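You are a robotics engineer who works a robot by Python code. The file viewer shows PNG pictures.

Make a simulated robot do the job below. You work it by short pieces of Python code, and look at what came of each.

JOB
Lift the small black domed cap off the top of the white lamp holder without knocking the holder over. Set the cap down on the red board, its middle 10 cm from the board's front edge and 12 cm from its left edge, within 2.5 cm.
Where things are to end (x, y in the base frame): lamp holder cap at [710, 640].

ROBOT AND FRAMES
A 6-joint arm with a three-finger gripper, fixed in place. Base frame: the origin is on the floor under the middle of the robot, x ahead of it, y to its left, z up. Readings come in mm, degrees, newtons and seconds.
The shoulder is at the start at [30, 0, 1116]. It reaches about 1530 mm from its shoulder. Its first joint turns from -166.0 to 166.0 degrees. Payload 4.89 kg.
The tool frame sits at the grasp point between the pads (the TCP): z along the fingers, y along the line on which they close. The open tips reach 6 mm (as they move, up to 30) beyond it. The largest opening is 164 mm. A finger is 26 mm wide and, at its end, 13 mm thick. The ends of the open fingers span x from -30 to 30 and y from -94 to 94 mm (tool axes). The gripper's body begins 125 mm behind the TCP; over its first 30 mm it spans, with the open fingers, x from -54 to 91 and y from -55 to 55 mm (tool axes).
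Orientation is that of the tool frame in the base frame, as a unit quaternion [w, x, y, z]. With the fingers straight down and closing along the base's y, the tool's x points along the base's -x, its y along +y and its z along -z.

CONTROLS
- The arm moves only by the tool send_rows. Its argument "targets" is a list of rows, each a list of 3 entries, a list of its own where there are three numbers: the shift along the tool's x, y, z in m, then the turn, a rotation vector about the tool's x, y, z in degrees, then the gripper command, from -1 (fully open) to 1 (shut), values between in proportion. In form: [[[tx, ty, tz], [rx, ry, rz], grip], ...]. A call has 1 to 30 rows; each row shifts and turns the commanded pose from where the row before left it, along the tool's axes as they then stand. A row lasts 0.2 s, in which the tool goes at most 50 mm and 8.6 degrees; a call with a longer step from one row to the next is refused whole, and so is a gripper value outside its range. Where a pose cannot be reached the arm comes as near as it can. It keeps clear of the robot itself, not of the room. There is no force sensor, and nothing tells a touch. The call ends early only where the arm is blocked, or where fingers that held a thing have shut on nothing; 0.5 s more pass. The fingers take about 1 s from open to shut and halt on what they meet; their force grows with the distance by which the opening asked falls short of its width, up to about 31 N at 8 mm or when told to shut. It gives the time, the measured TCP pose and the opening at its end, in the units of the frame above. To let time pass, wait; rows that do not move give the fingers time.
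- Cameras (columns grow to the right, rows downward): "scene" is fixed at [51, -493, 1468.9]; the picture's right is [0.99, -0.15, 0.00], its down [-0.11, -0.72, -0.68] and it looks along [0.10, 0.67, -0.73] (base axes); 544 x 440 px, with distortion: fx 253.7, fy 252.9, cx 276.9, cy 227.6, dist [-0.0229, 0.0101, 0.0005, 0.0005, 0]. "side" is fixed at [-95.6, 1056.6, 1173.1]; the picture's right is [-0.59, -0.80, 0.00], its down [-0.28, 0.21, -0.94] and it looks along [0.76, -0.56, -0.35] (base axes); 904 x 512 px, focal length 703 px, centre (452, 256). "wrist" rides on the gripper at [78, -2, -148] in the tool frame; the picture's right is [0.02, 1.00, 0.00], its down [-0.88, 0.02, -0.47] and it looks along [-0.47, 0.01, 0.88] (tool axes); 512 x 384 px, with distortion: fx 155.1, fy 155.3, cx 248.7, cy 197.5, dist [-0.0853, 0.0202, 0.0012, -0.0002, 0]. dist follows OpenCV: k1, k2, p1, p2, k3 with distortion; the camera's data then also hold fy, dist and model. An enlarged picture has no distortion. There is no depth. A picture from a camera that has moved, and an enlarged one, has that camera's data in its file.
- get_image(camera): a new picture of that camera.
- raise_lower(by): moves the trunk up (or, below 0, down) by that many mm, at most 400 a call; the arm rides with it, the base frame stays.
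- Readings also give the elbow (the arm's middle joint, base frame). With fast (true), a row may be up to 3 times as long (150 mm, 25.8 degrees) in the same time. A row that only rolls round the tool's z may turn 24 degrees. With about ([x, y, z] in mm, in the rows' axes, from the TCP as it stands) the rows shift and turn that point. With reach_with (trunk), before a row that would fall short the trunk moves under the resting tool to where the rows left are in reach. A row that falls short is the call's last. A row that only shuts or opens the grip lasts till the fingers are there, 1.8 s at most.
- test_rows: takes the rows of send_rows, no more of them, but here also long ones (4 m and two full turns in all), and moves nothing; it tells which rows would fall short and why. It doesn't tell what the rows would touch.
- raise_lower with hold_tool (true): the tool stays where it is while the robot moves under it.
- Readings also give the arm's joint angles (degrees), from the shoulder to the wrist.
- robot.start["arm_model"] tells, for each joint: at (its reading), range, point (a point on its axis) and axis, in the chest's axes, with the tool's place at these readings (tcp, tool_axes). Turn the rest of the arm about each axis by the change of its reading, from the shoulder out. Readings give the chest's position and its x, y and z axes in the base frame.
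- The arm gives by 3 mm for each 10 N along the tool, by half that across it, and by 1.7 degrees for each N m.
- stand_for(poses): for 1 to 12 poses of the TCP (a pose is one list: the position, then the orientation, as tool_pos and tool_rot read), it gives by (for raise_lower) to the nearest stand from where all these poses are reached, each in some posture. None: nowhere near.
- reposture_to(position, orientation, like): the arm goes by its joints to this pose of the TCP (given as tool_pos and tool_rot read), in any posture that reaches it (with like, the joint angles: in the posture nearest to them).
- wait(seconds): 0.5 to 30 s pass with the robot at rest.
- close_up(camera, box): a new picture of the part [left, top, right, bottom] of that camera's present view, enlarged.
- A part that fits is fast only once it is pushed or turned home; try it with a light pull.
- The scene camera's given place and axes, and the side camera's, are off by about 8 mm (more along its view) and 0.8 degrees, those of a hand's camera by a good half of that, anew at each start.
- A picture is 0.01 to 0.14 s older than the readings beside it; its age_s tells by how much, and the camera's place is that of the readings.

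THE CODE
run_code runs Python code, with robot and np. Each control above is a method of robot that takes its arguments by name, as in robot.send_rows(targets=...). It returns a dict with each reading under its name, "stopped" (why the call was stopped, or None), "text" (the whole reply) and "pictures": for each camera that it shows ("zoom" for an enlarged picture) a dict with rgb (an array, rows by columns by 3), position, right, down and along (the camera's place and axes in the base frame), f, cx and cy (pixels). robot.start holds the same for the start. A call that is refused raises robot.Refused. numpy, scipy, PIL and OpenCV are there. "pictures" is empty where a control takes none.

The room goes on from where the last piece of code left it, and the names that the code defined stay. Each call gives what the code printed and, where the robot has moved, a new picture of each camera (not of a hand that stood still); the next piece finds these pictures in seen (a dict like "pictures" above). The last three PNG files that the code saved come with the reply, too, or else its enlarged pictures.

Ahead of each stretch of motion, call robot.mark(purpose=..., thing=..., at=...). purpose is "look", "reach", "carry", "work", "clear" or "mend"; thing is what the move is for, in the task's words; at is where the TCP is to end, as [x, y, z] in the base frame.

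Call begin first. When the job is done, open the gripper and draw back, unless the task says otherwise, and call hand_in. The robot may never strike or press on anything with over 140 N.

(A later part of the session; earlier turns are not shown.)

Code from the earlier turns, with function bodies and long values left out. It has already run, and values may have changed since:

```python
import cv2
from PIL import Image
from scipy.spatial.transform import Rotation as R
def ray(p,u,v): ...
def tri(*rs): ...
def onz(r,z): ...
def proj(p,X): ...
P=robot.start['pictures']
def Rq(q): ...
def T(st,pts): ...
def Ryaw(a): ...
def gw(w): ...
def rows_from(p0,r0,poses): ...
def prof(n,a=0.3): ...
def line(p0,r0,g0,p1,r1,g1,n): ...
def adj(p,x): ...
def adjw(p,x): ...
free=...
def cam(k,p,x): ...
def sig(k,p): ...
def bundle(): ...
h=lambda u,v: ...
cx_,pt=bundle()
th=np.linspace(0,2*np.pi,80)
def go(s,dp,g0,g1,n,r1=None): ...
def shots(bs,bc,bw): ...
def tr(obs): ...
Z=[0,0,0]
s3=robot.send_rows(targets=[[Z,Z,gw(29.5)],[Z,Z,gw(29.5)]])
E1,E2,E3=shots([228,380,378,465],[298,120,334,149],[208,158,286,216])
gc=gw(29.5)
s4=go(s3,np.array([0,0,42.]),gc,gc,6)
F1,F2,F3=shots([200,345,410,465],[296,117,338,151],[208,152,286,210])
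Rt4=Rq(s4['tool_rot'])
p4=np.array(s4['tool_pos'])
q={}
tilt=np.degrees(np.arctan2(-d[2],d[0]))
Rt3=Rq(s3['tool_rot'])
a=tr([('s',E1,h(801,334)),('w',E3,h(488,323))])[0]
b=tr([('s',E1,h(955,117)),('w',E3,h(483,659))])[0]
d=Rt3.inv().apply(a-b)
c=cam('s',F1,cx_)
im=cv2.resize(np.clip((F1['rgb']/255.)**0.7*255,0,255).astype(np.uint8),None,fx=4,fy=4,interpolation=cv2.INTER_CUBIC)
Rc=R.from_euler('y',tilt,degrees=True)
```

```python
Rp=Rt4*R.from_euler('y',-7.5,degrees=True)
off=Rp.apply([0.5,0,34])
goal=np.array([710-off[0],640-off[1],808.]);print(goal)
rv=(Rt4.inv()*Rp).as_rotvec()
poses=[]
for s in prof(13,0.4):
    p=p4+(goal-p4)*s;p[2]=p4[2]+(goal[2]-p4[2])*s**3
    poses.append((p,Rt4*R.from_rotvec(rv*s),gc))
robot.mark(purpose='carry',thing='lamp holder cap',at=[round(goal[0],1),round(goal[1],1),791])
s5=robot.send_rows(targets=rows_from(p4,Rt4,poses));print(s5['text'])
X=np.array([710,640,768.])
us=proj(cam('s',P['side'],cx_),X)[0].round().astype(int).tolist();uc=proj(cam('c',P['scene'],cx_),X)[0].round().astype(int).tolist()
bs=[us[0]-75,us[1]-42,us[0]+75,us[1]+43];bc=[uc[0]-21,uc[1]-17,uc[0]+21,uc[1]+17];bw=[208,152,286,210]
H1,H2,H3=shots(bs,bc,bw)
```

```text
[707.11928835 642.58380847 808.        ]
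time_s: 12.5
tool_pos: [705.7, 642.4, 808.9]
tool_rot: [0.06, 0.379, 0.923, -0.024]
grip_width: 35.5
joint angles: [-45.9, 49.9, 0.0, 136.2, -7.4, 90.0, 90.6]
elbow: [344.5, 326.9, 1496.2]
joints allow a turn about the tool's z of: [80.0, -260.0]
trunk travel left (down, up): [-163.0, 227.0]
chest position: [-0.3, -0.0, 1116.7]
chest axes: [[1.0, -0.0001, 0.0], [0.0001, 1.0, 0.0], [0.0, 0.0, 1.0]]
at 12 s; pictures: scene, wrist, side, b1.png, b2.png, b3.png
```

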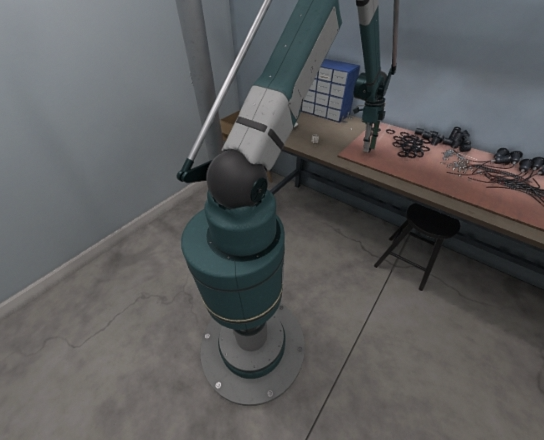

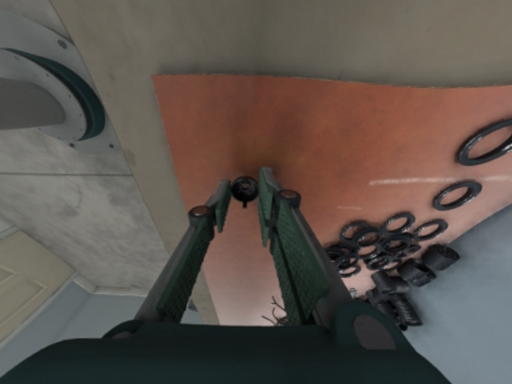

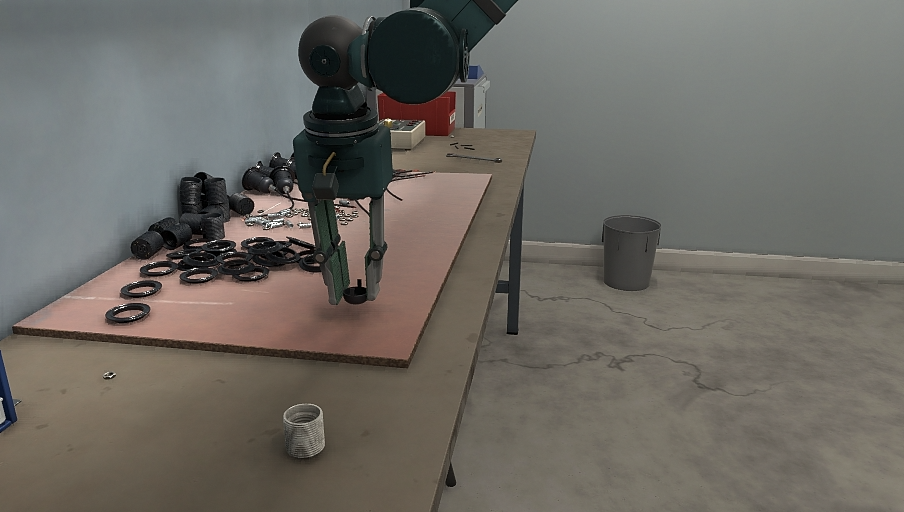

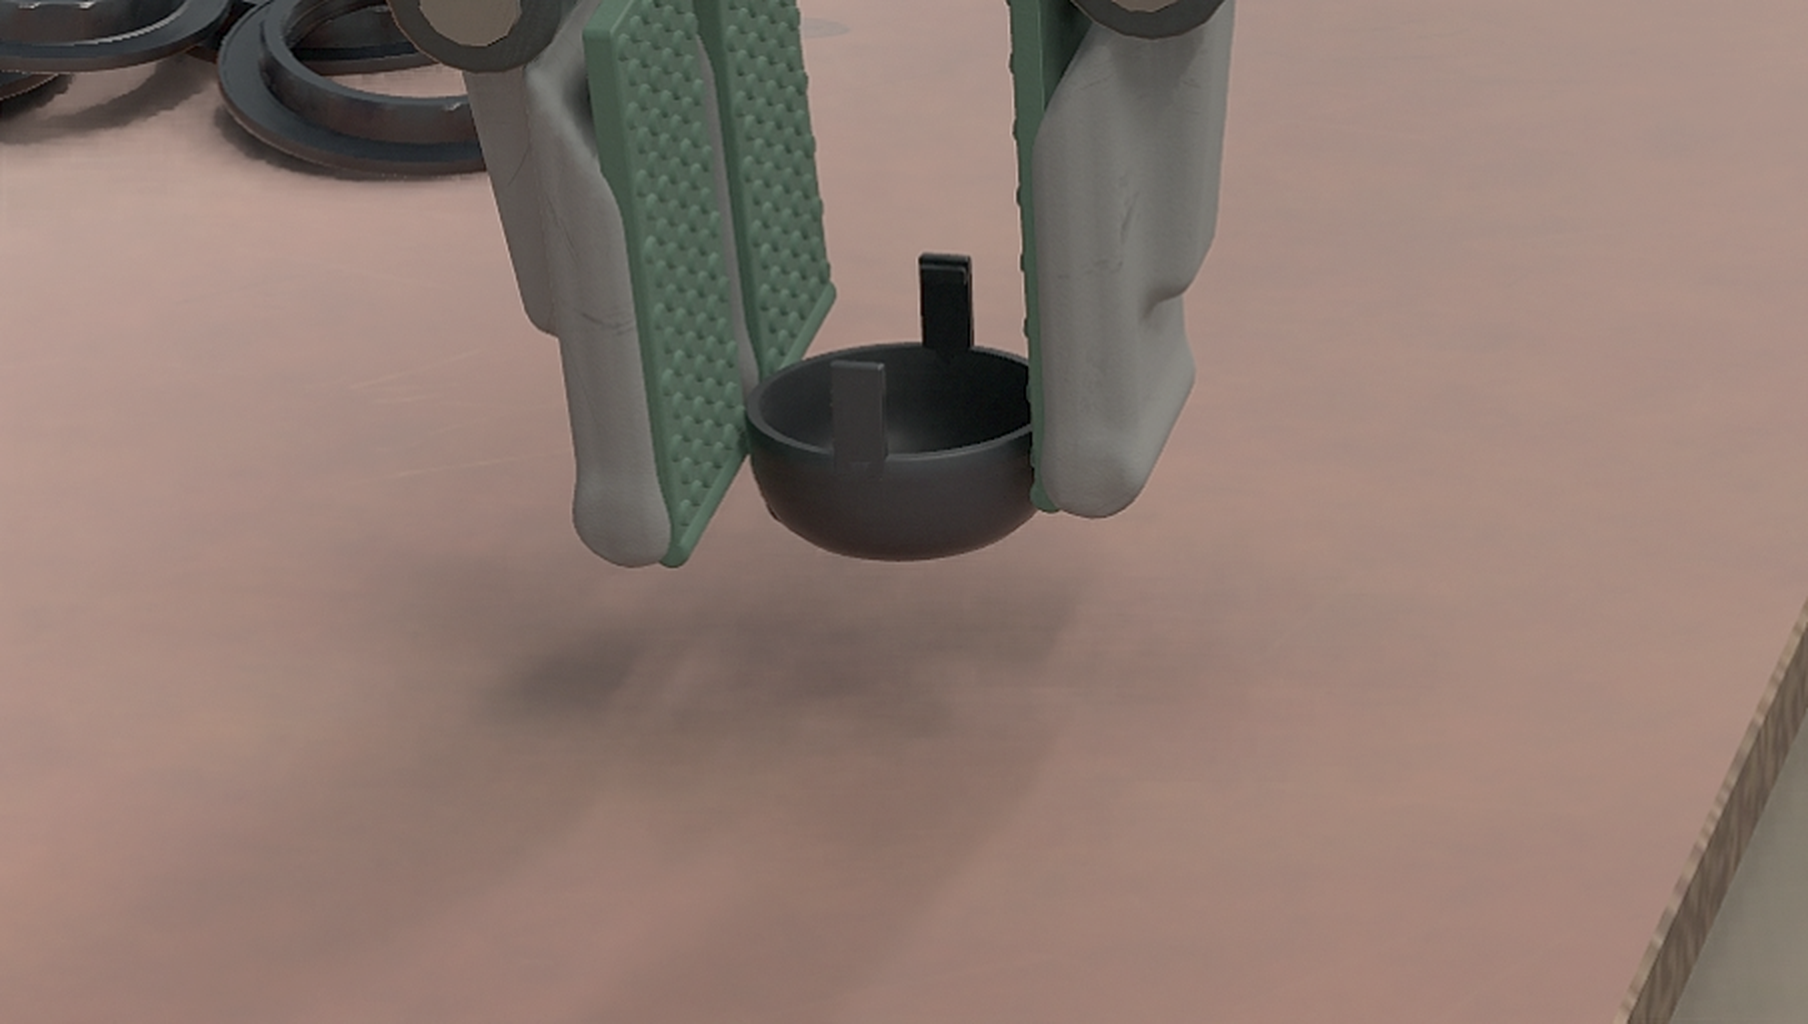

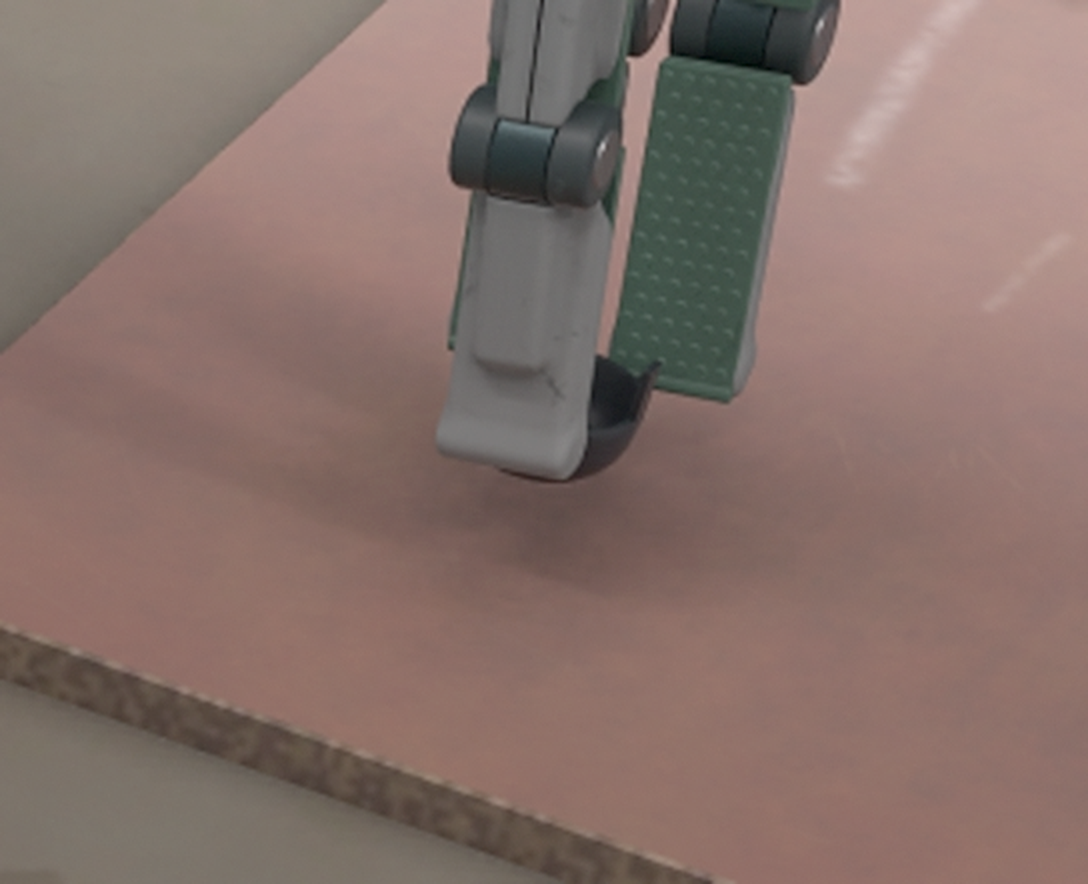

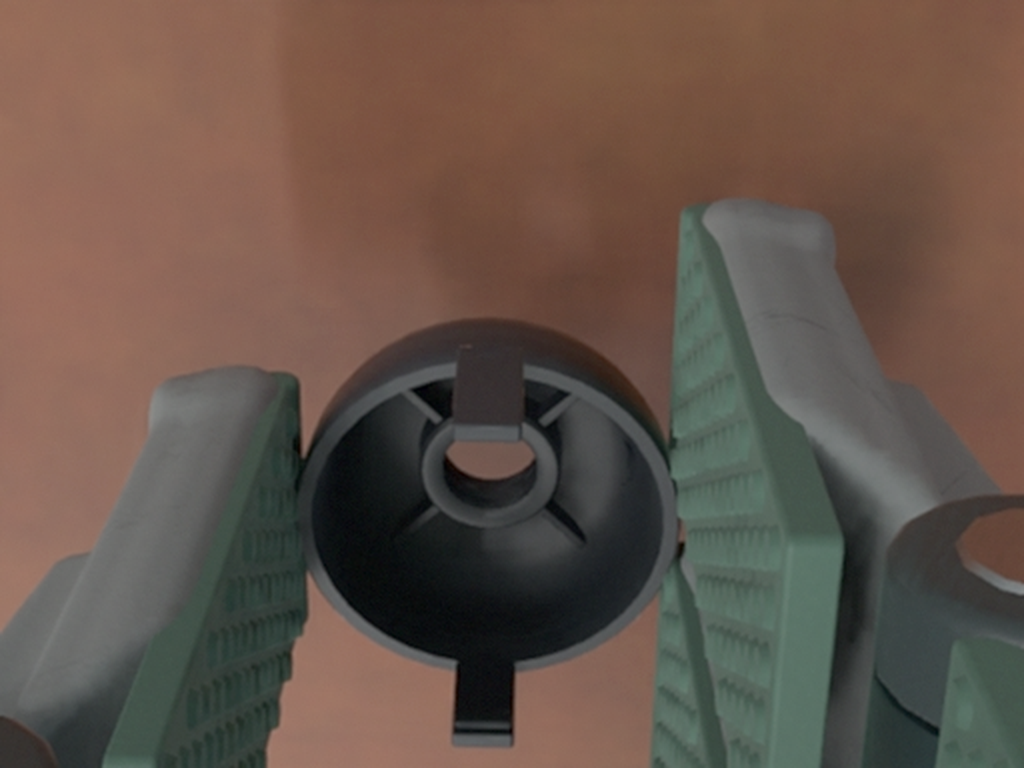

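```python
W5=seen['wrist']
free['corner'].append(('w',W5,(152,75)))
free['rim5']=[('s',H1,h(906,401)),('w',H3,h(488,515))]
free['t15']=[('s',H1,h(858,364)),('w',H3,h(488,432))]
free['t25']=[('s',H1,h(945,258)),('w',H3,h(483,738)),('c',H2,h(655,367))]
free['f-29_5']=[('s',H1,h(824,294)),('c',H2,h(727,395))]
cx_,pt=bundle()
cr=pt['rim5']-pt['corner']
e1=np.array([1,1,0])/2**.5;e2=np.array([1,-1,0])/2**.5
print('from front',cr@e1,'from left',cr@e2,'height of rim',cr[2])
c=cam('s',H1,cx_);im=cv2.resize(np.clip((H1['rgb']/255.)**0.7*255,0,255).astype(np.uint8),None,fx=4,fy=4,interpolation=cv2.INTER_CUBIC)
for dz,r,col in((0,18,(255,0,0)),(6.5,17.3,(0,255,0)),(13,13.5,(255,255,0)),(17,6,(0,128,255))):
    X=pt['rim5']+np.stack([r*np.cos(th),r*np.sin(th),0*th-dz],1)
    for u in proj(c,X): cv2.circle(im,(int(u[0]*4),int(u[1]*4)),2,col,-1)
Image.fromarray(im[450:1250,1300:2300]).save('o.png')
```

```text
cost 10.427484887377064 [ 7.01 -1.45 -8.   -0.29  0.33  0.6   0.05  1.84  0.59  0.04 -0.26  0.08
  4.65 -6.2  -0.18 -0.3  -0.16  0.04]
rim [473.6 826.3 786.5]
t1 [462.1 837.9 798. ]
t2 [486.4 813.7 797.3]
corner [555.4 653.2 749.5]
back [ 935.9 1031.9  748.7]
nut [740.5 953.9 740.9]
ring [879.6 900.2 755.5]
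ring2 [956.8 864.6 755.7]
far [1226.9  -19.2  753.1]
f+29 [471.  869.1 830.8]
f+5 [487.7 851.7 831.5]
f-5 [495.3 845.2 830.8]
f-29 [511.9 827.8 831.7]
th+12 [441.4 814.6 830.7]
rim5 [708.1 639.1 783. ]
t15 [696.9 650.6 794.3]
t25 [721.4 626.1 793.3]
f-29_5 [742.3 631.6 782.7]
from front 98.02174343446737 from left 117.96350989328747 height of rim 33.55116350387664
at 12 s; pictures: o.png
```

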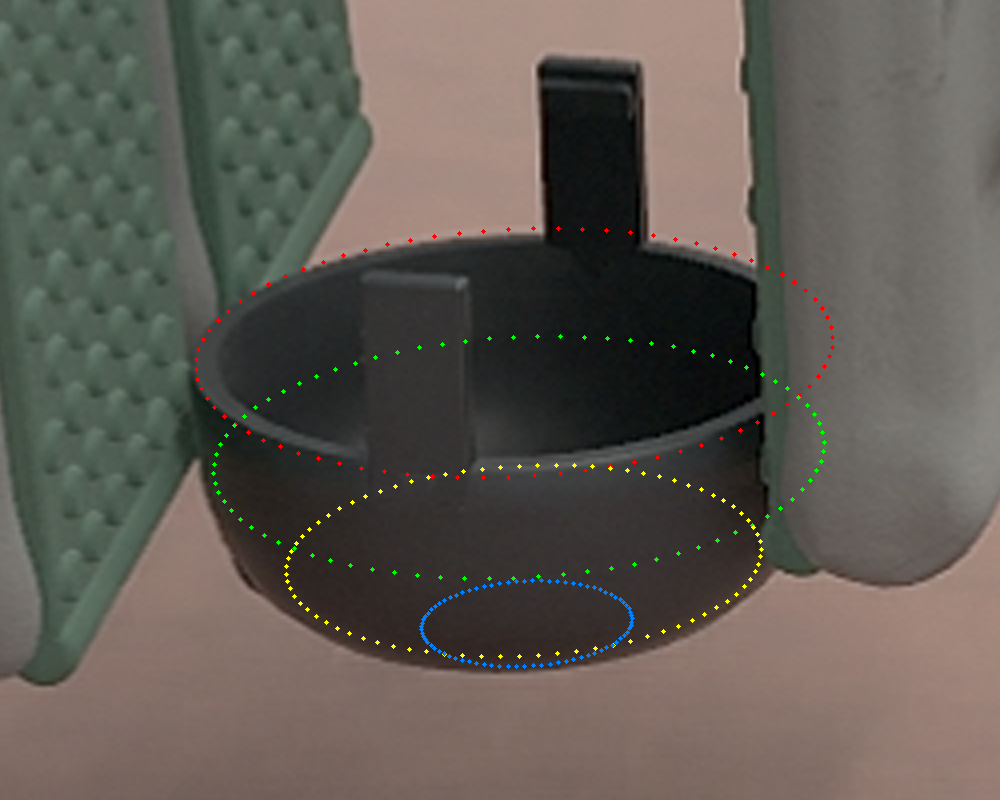

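```python
s6=go(s5,np.array([2.0,0.3,-16.6]),gc,gc,5)
J1,J2,J3=shots(bs,bc,bw)
```

```text
time_s: 14.0
tool_pos: [707.8, 642.5, 791.4]
tool_rot: [0.06, 0.379, 0.923, -0.024]
grip_width: 35.5
joint angles: [-45.7, 51.2, 0.0, 137.2, -7.4, 90.0, 90.4]
elbow: [353.2, 330.6, 1487.1]
joints allow a turn about the tool's z of: [80.0, -260.0]
trunk travel left (down, up): [-163.0, 227.0]
chest position: [-0.3, -0.0, 1116.7]
chest axes: [[1.0, 0.0, 0.0], [0.0, 1.0, 0.0], [0.0, 0.0, 1.0]]
at 14 s; pictures: scene, wrist, side, b1.png, b2.png, b3.png
```

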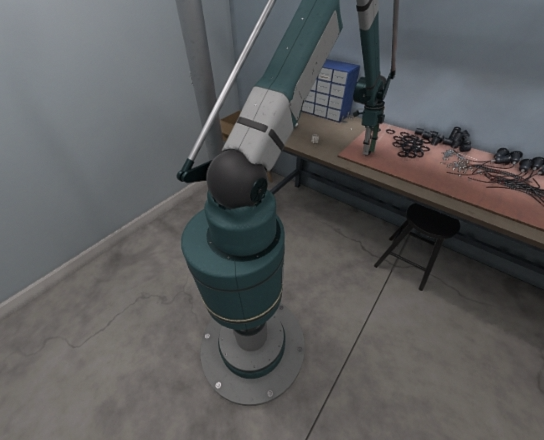

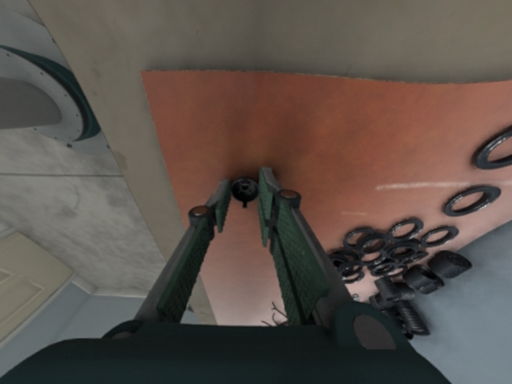

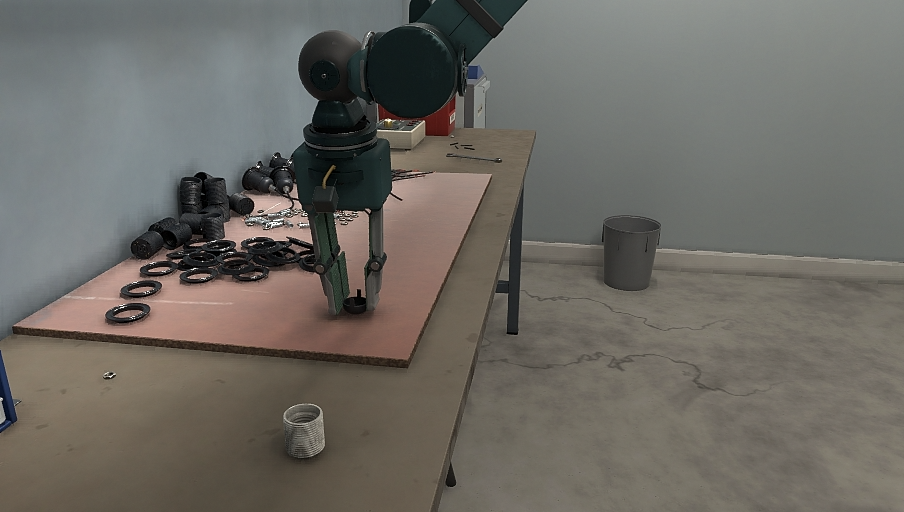

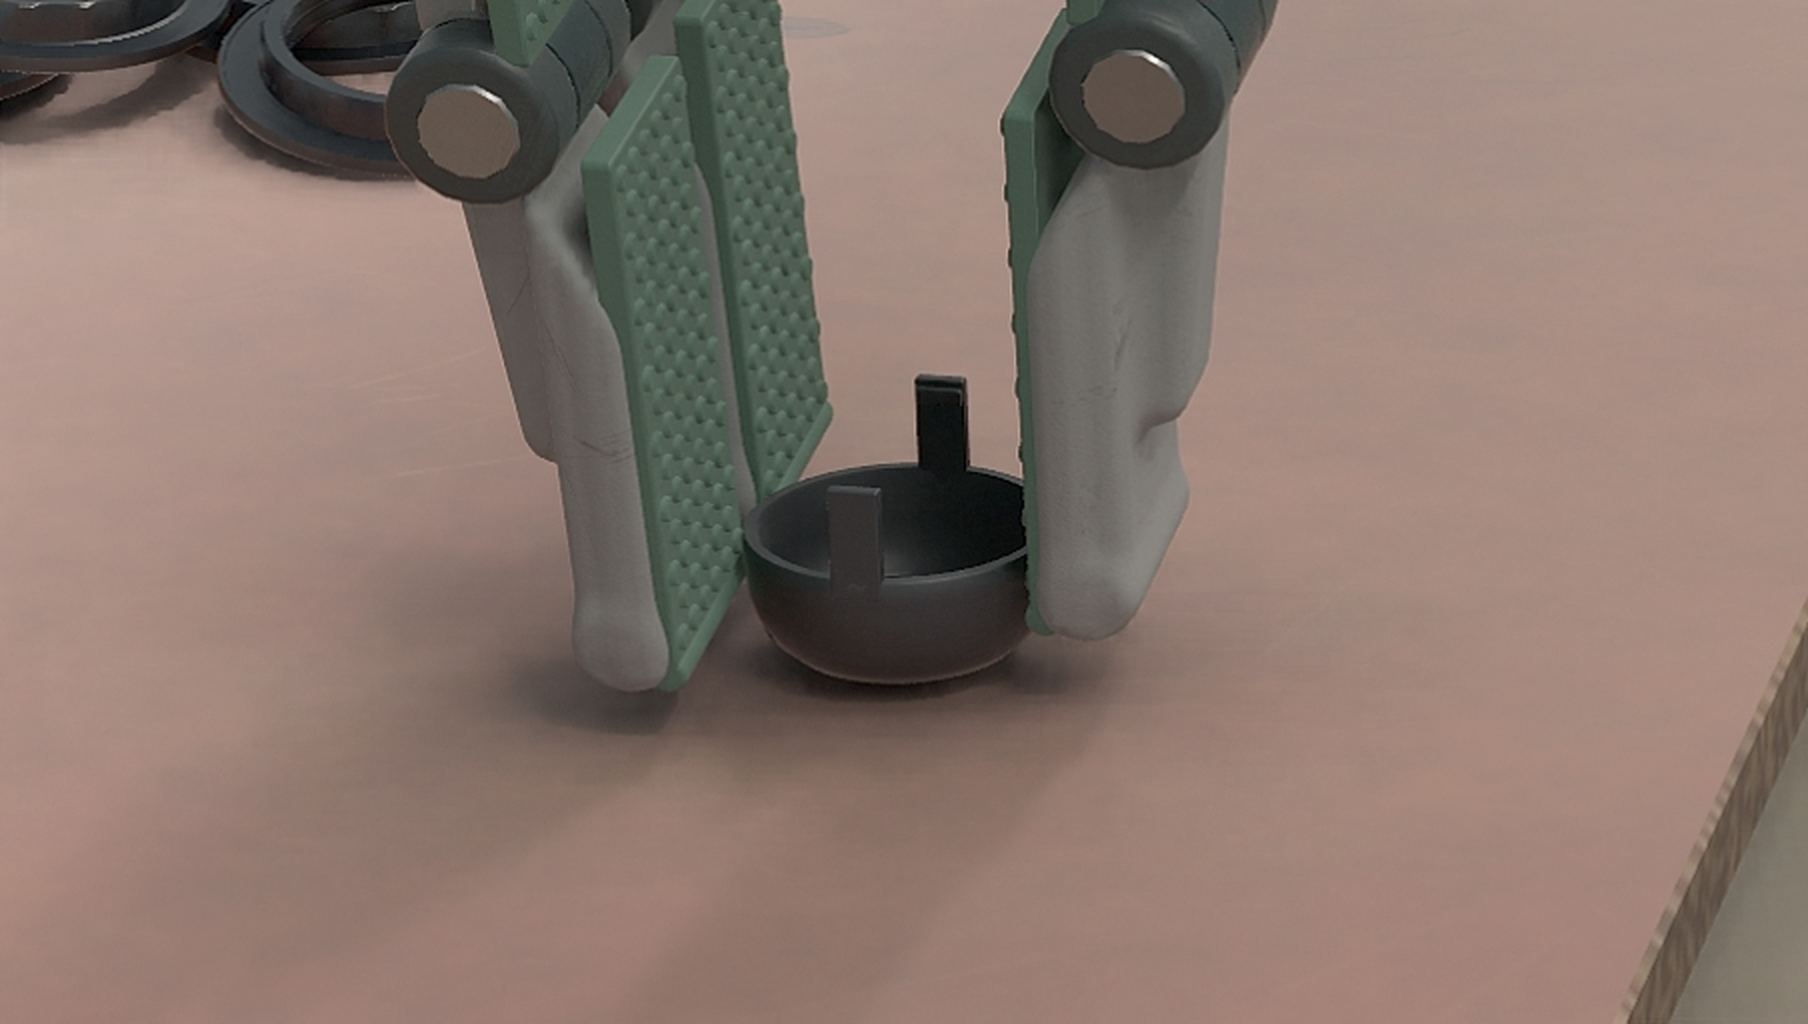

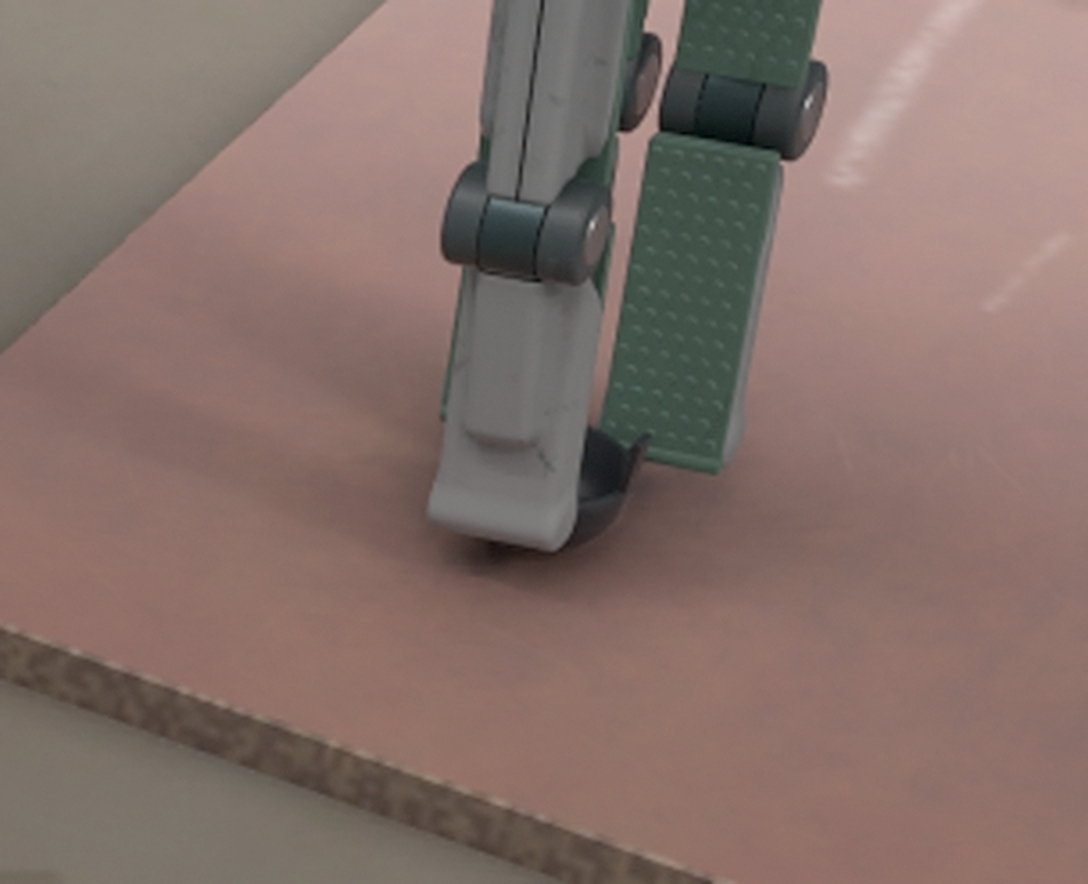

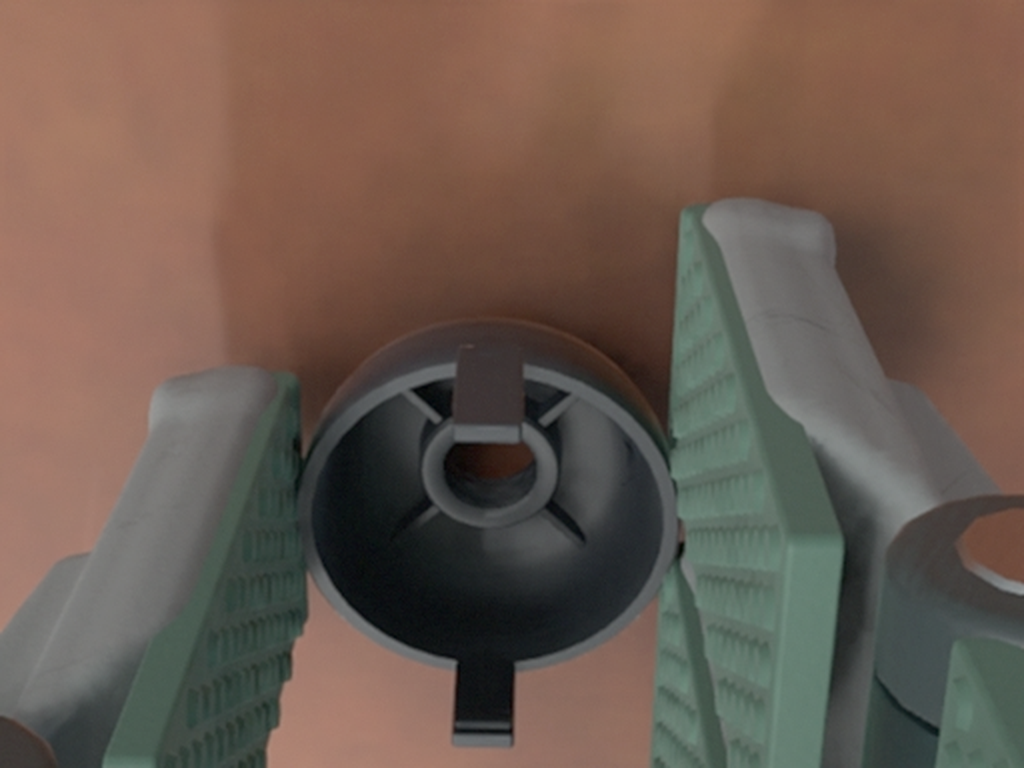

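```python
p6=np.array(s6['tool_pos']);R6=Rq(s6['tool_rot'])
up=p6+[0,0,130]
robot.mark(purpose='clear',thing='lamp holder cap',at=up.round(1).tolist())
poses=[(p6,R6,gw(54))]+line(p6,R6,gw(54),up,R6,-1,8)
s7=robot.send_rows(targets=rows_from(p6,R6,poses));print(s7['text'])
K1,K2,K3=shots(bs,bc,[208,140,286,198])
```

```text
time_s: 16.5
tool_pos: [707.5, 641.6, 922.1]
tool_rot: [0.059, 0.379, 0.923, -0.025]
grip_width: 163.6
joint angles: [-45.8, 42.6, 0.0, 127.9, -7.4, 90.2, 90.5]
elbow: [311.6, 290.1, 1551.4]
joints allow a turn about the tool's z of: [80.0, -260.0]
trunk travel left (down, up): [-163.0, 227.0]
chest position: [-0.4, -0.1, 1116.7]
chest axes: [[1.0, 0.0, 0.0001], [0.0, 1.0, 0.0001], [-0.0001, -0.0001, 1.0]]
at 17 s; pictures: scene, wrist, side, b1.png, b2.png, b3.png
```

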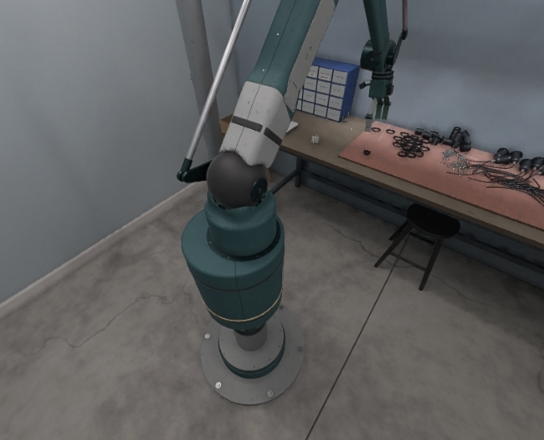

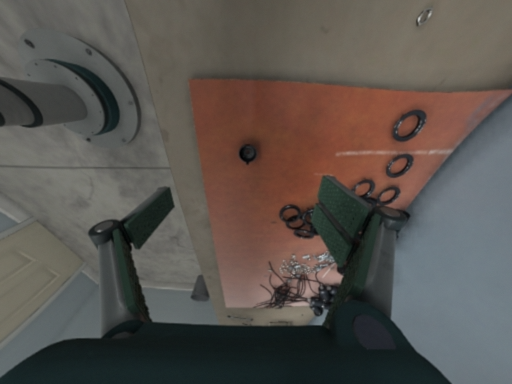

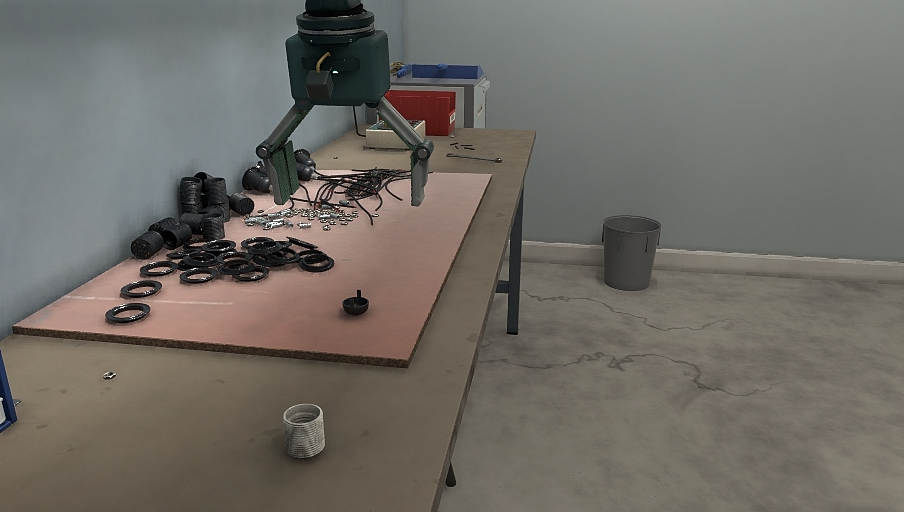

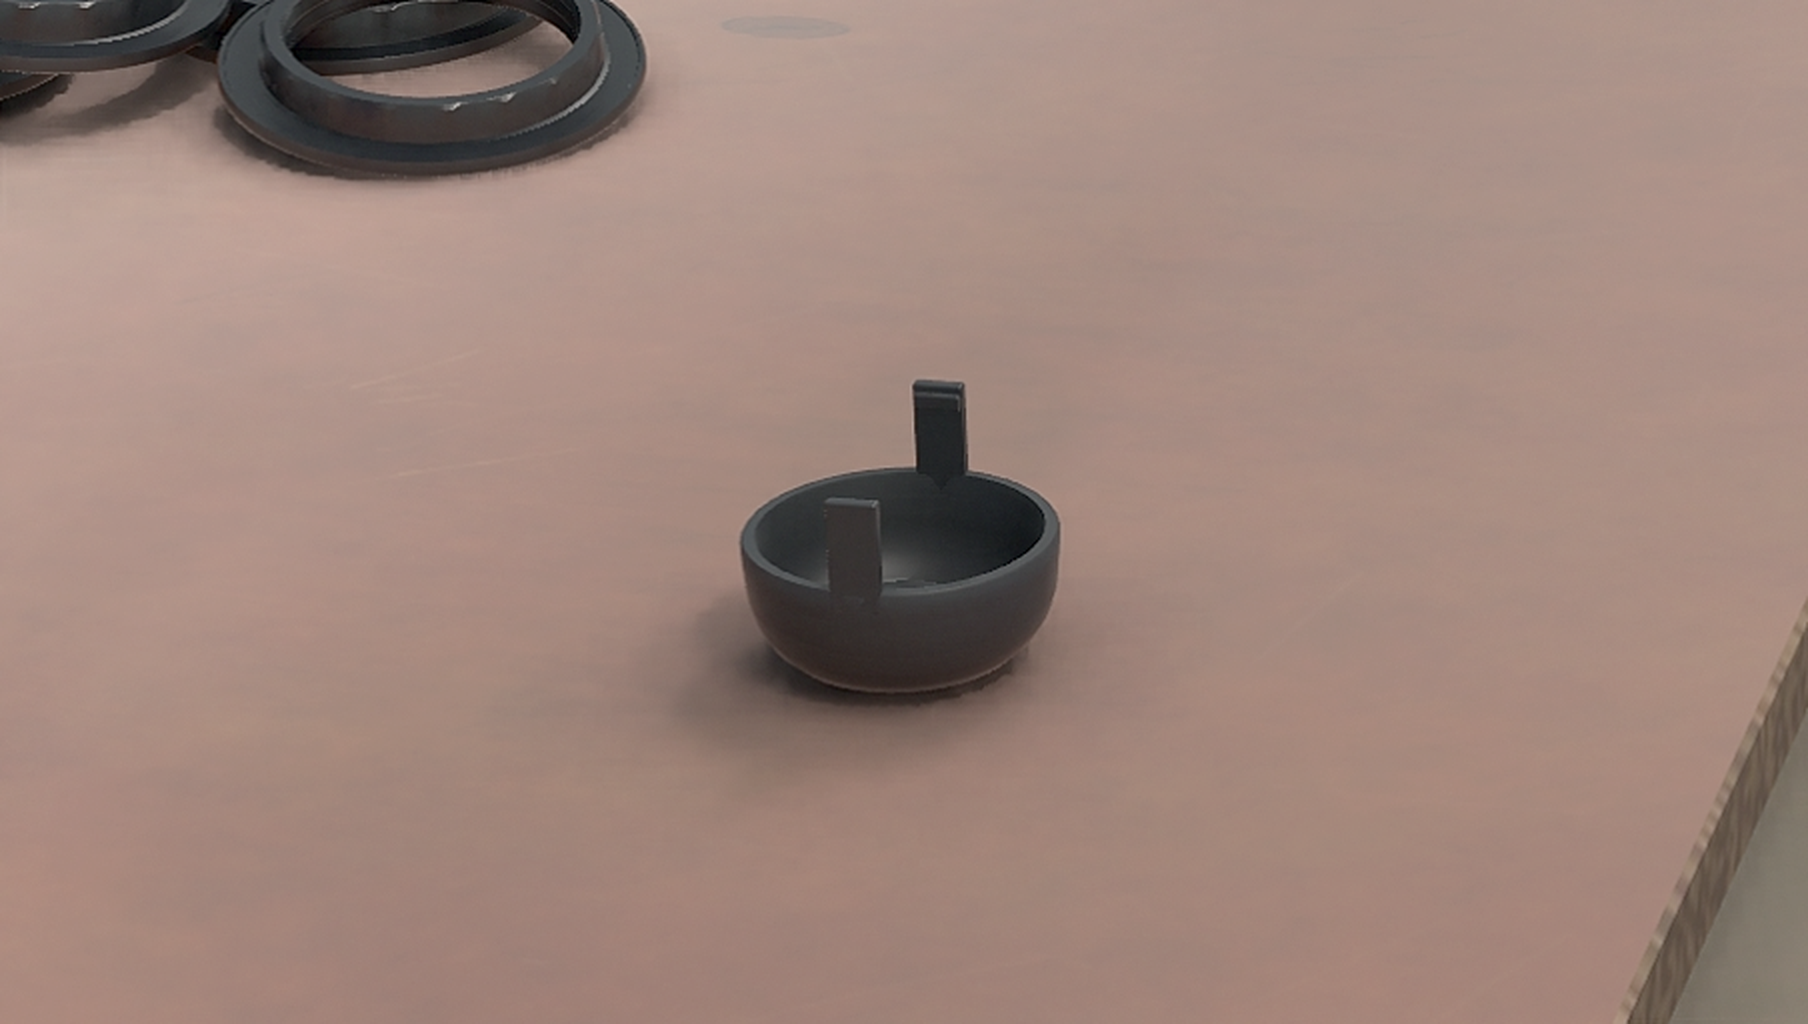

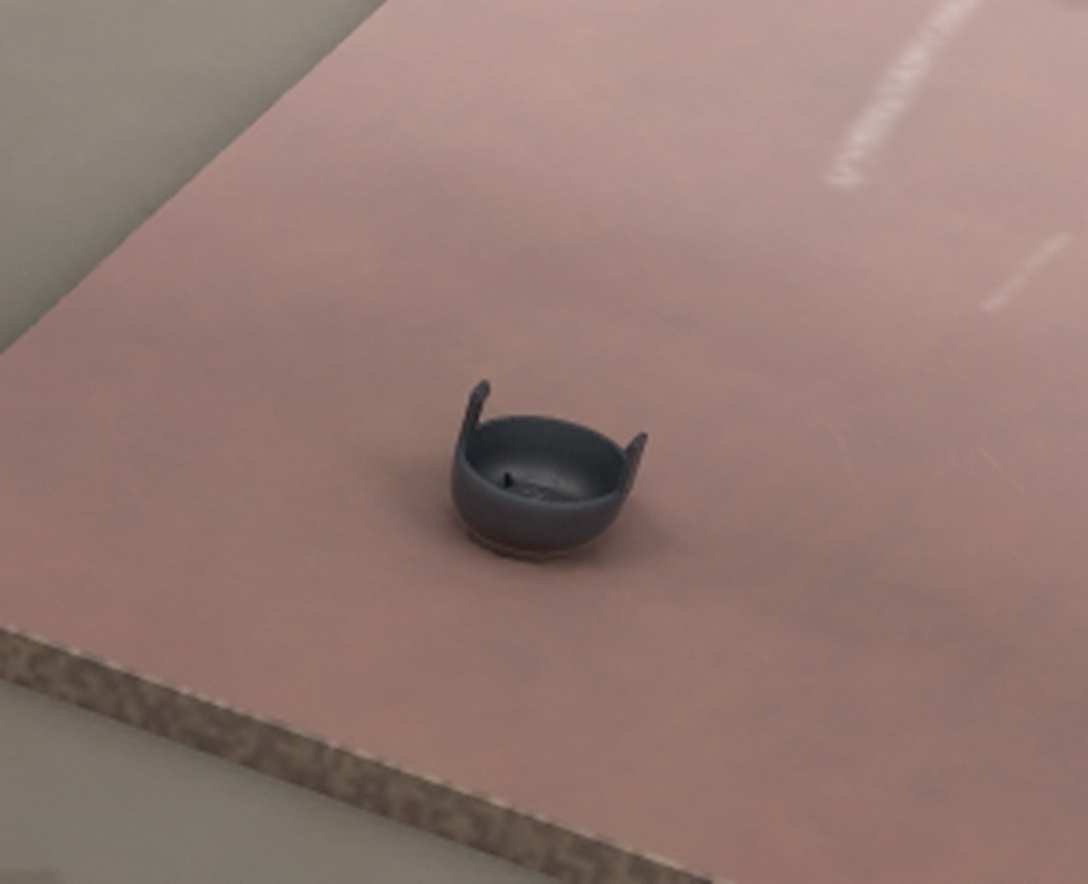

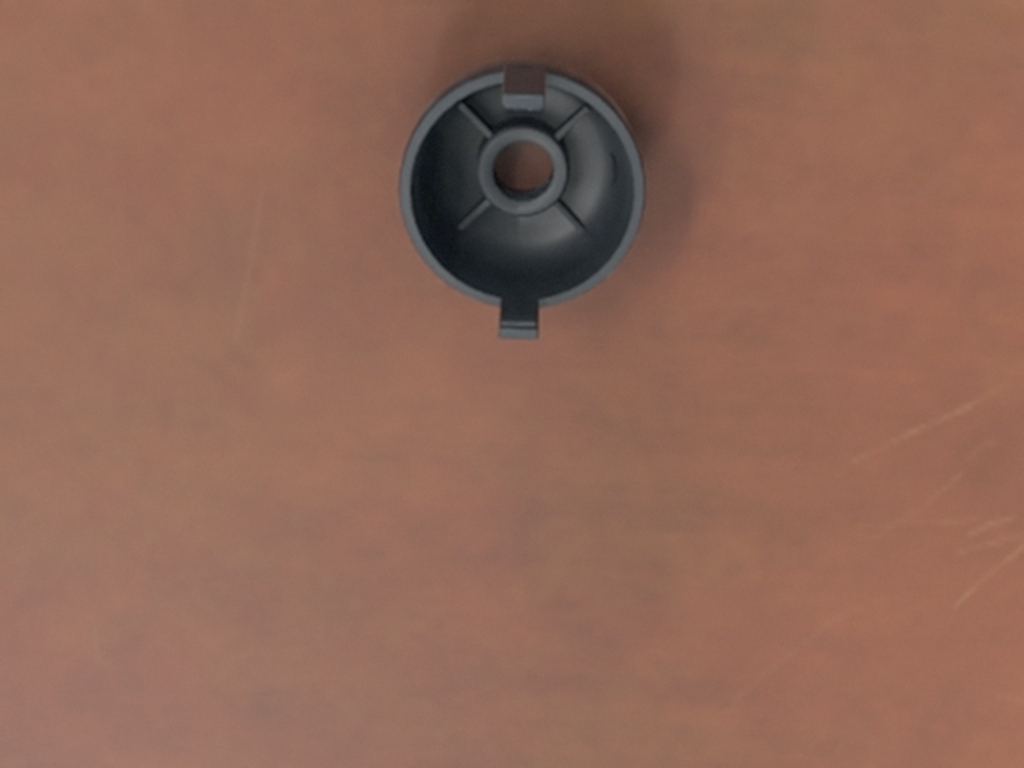

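```python
X,e=tr([('s',K1,h(900,532)),('c',K2,h(545,462)),('w',K3,h(522,188))])
print(X.round(1),np.round(e,2),'front',(X-pt['corner'])@e1,'left',(X-pt['corner'])@e2)
```

```text
[711.5 639.1 765.6] [0.24 0.66 0.8 ] front 100.40663430832225 left 120.37191992375566
at 17 s; pictures: none, as the robot has not moved
```

Request:
hand_in()

```text
Handed in.
```

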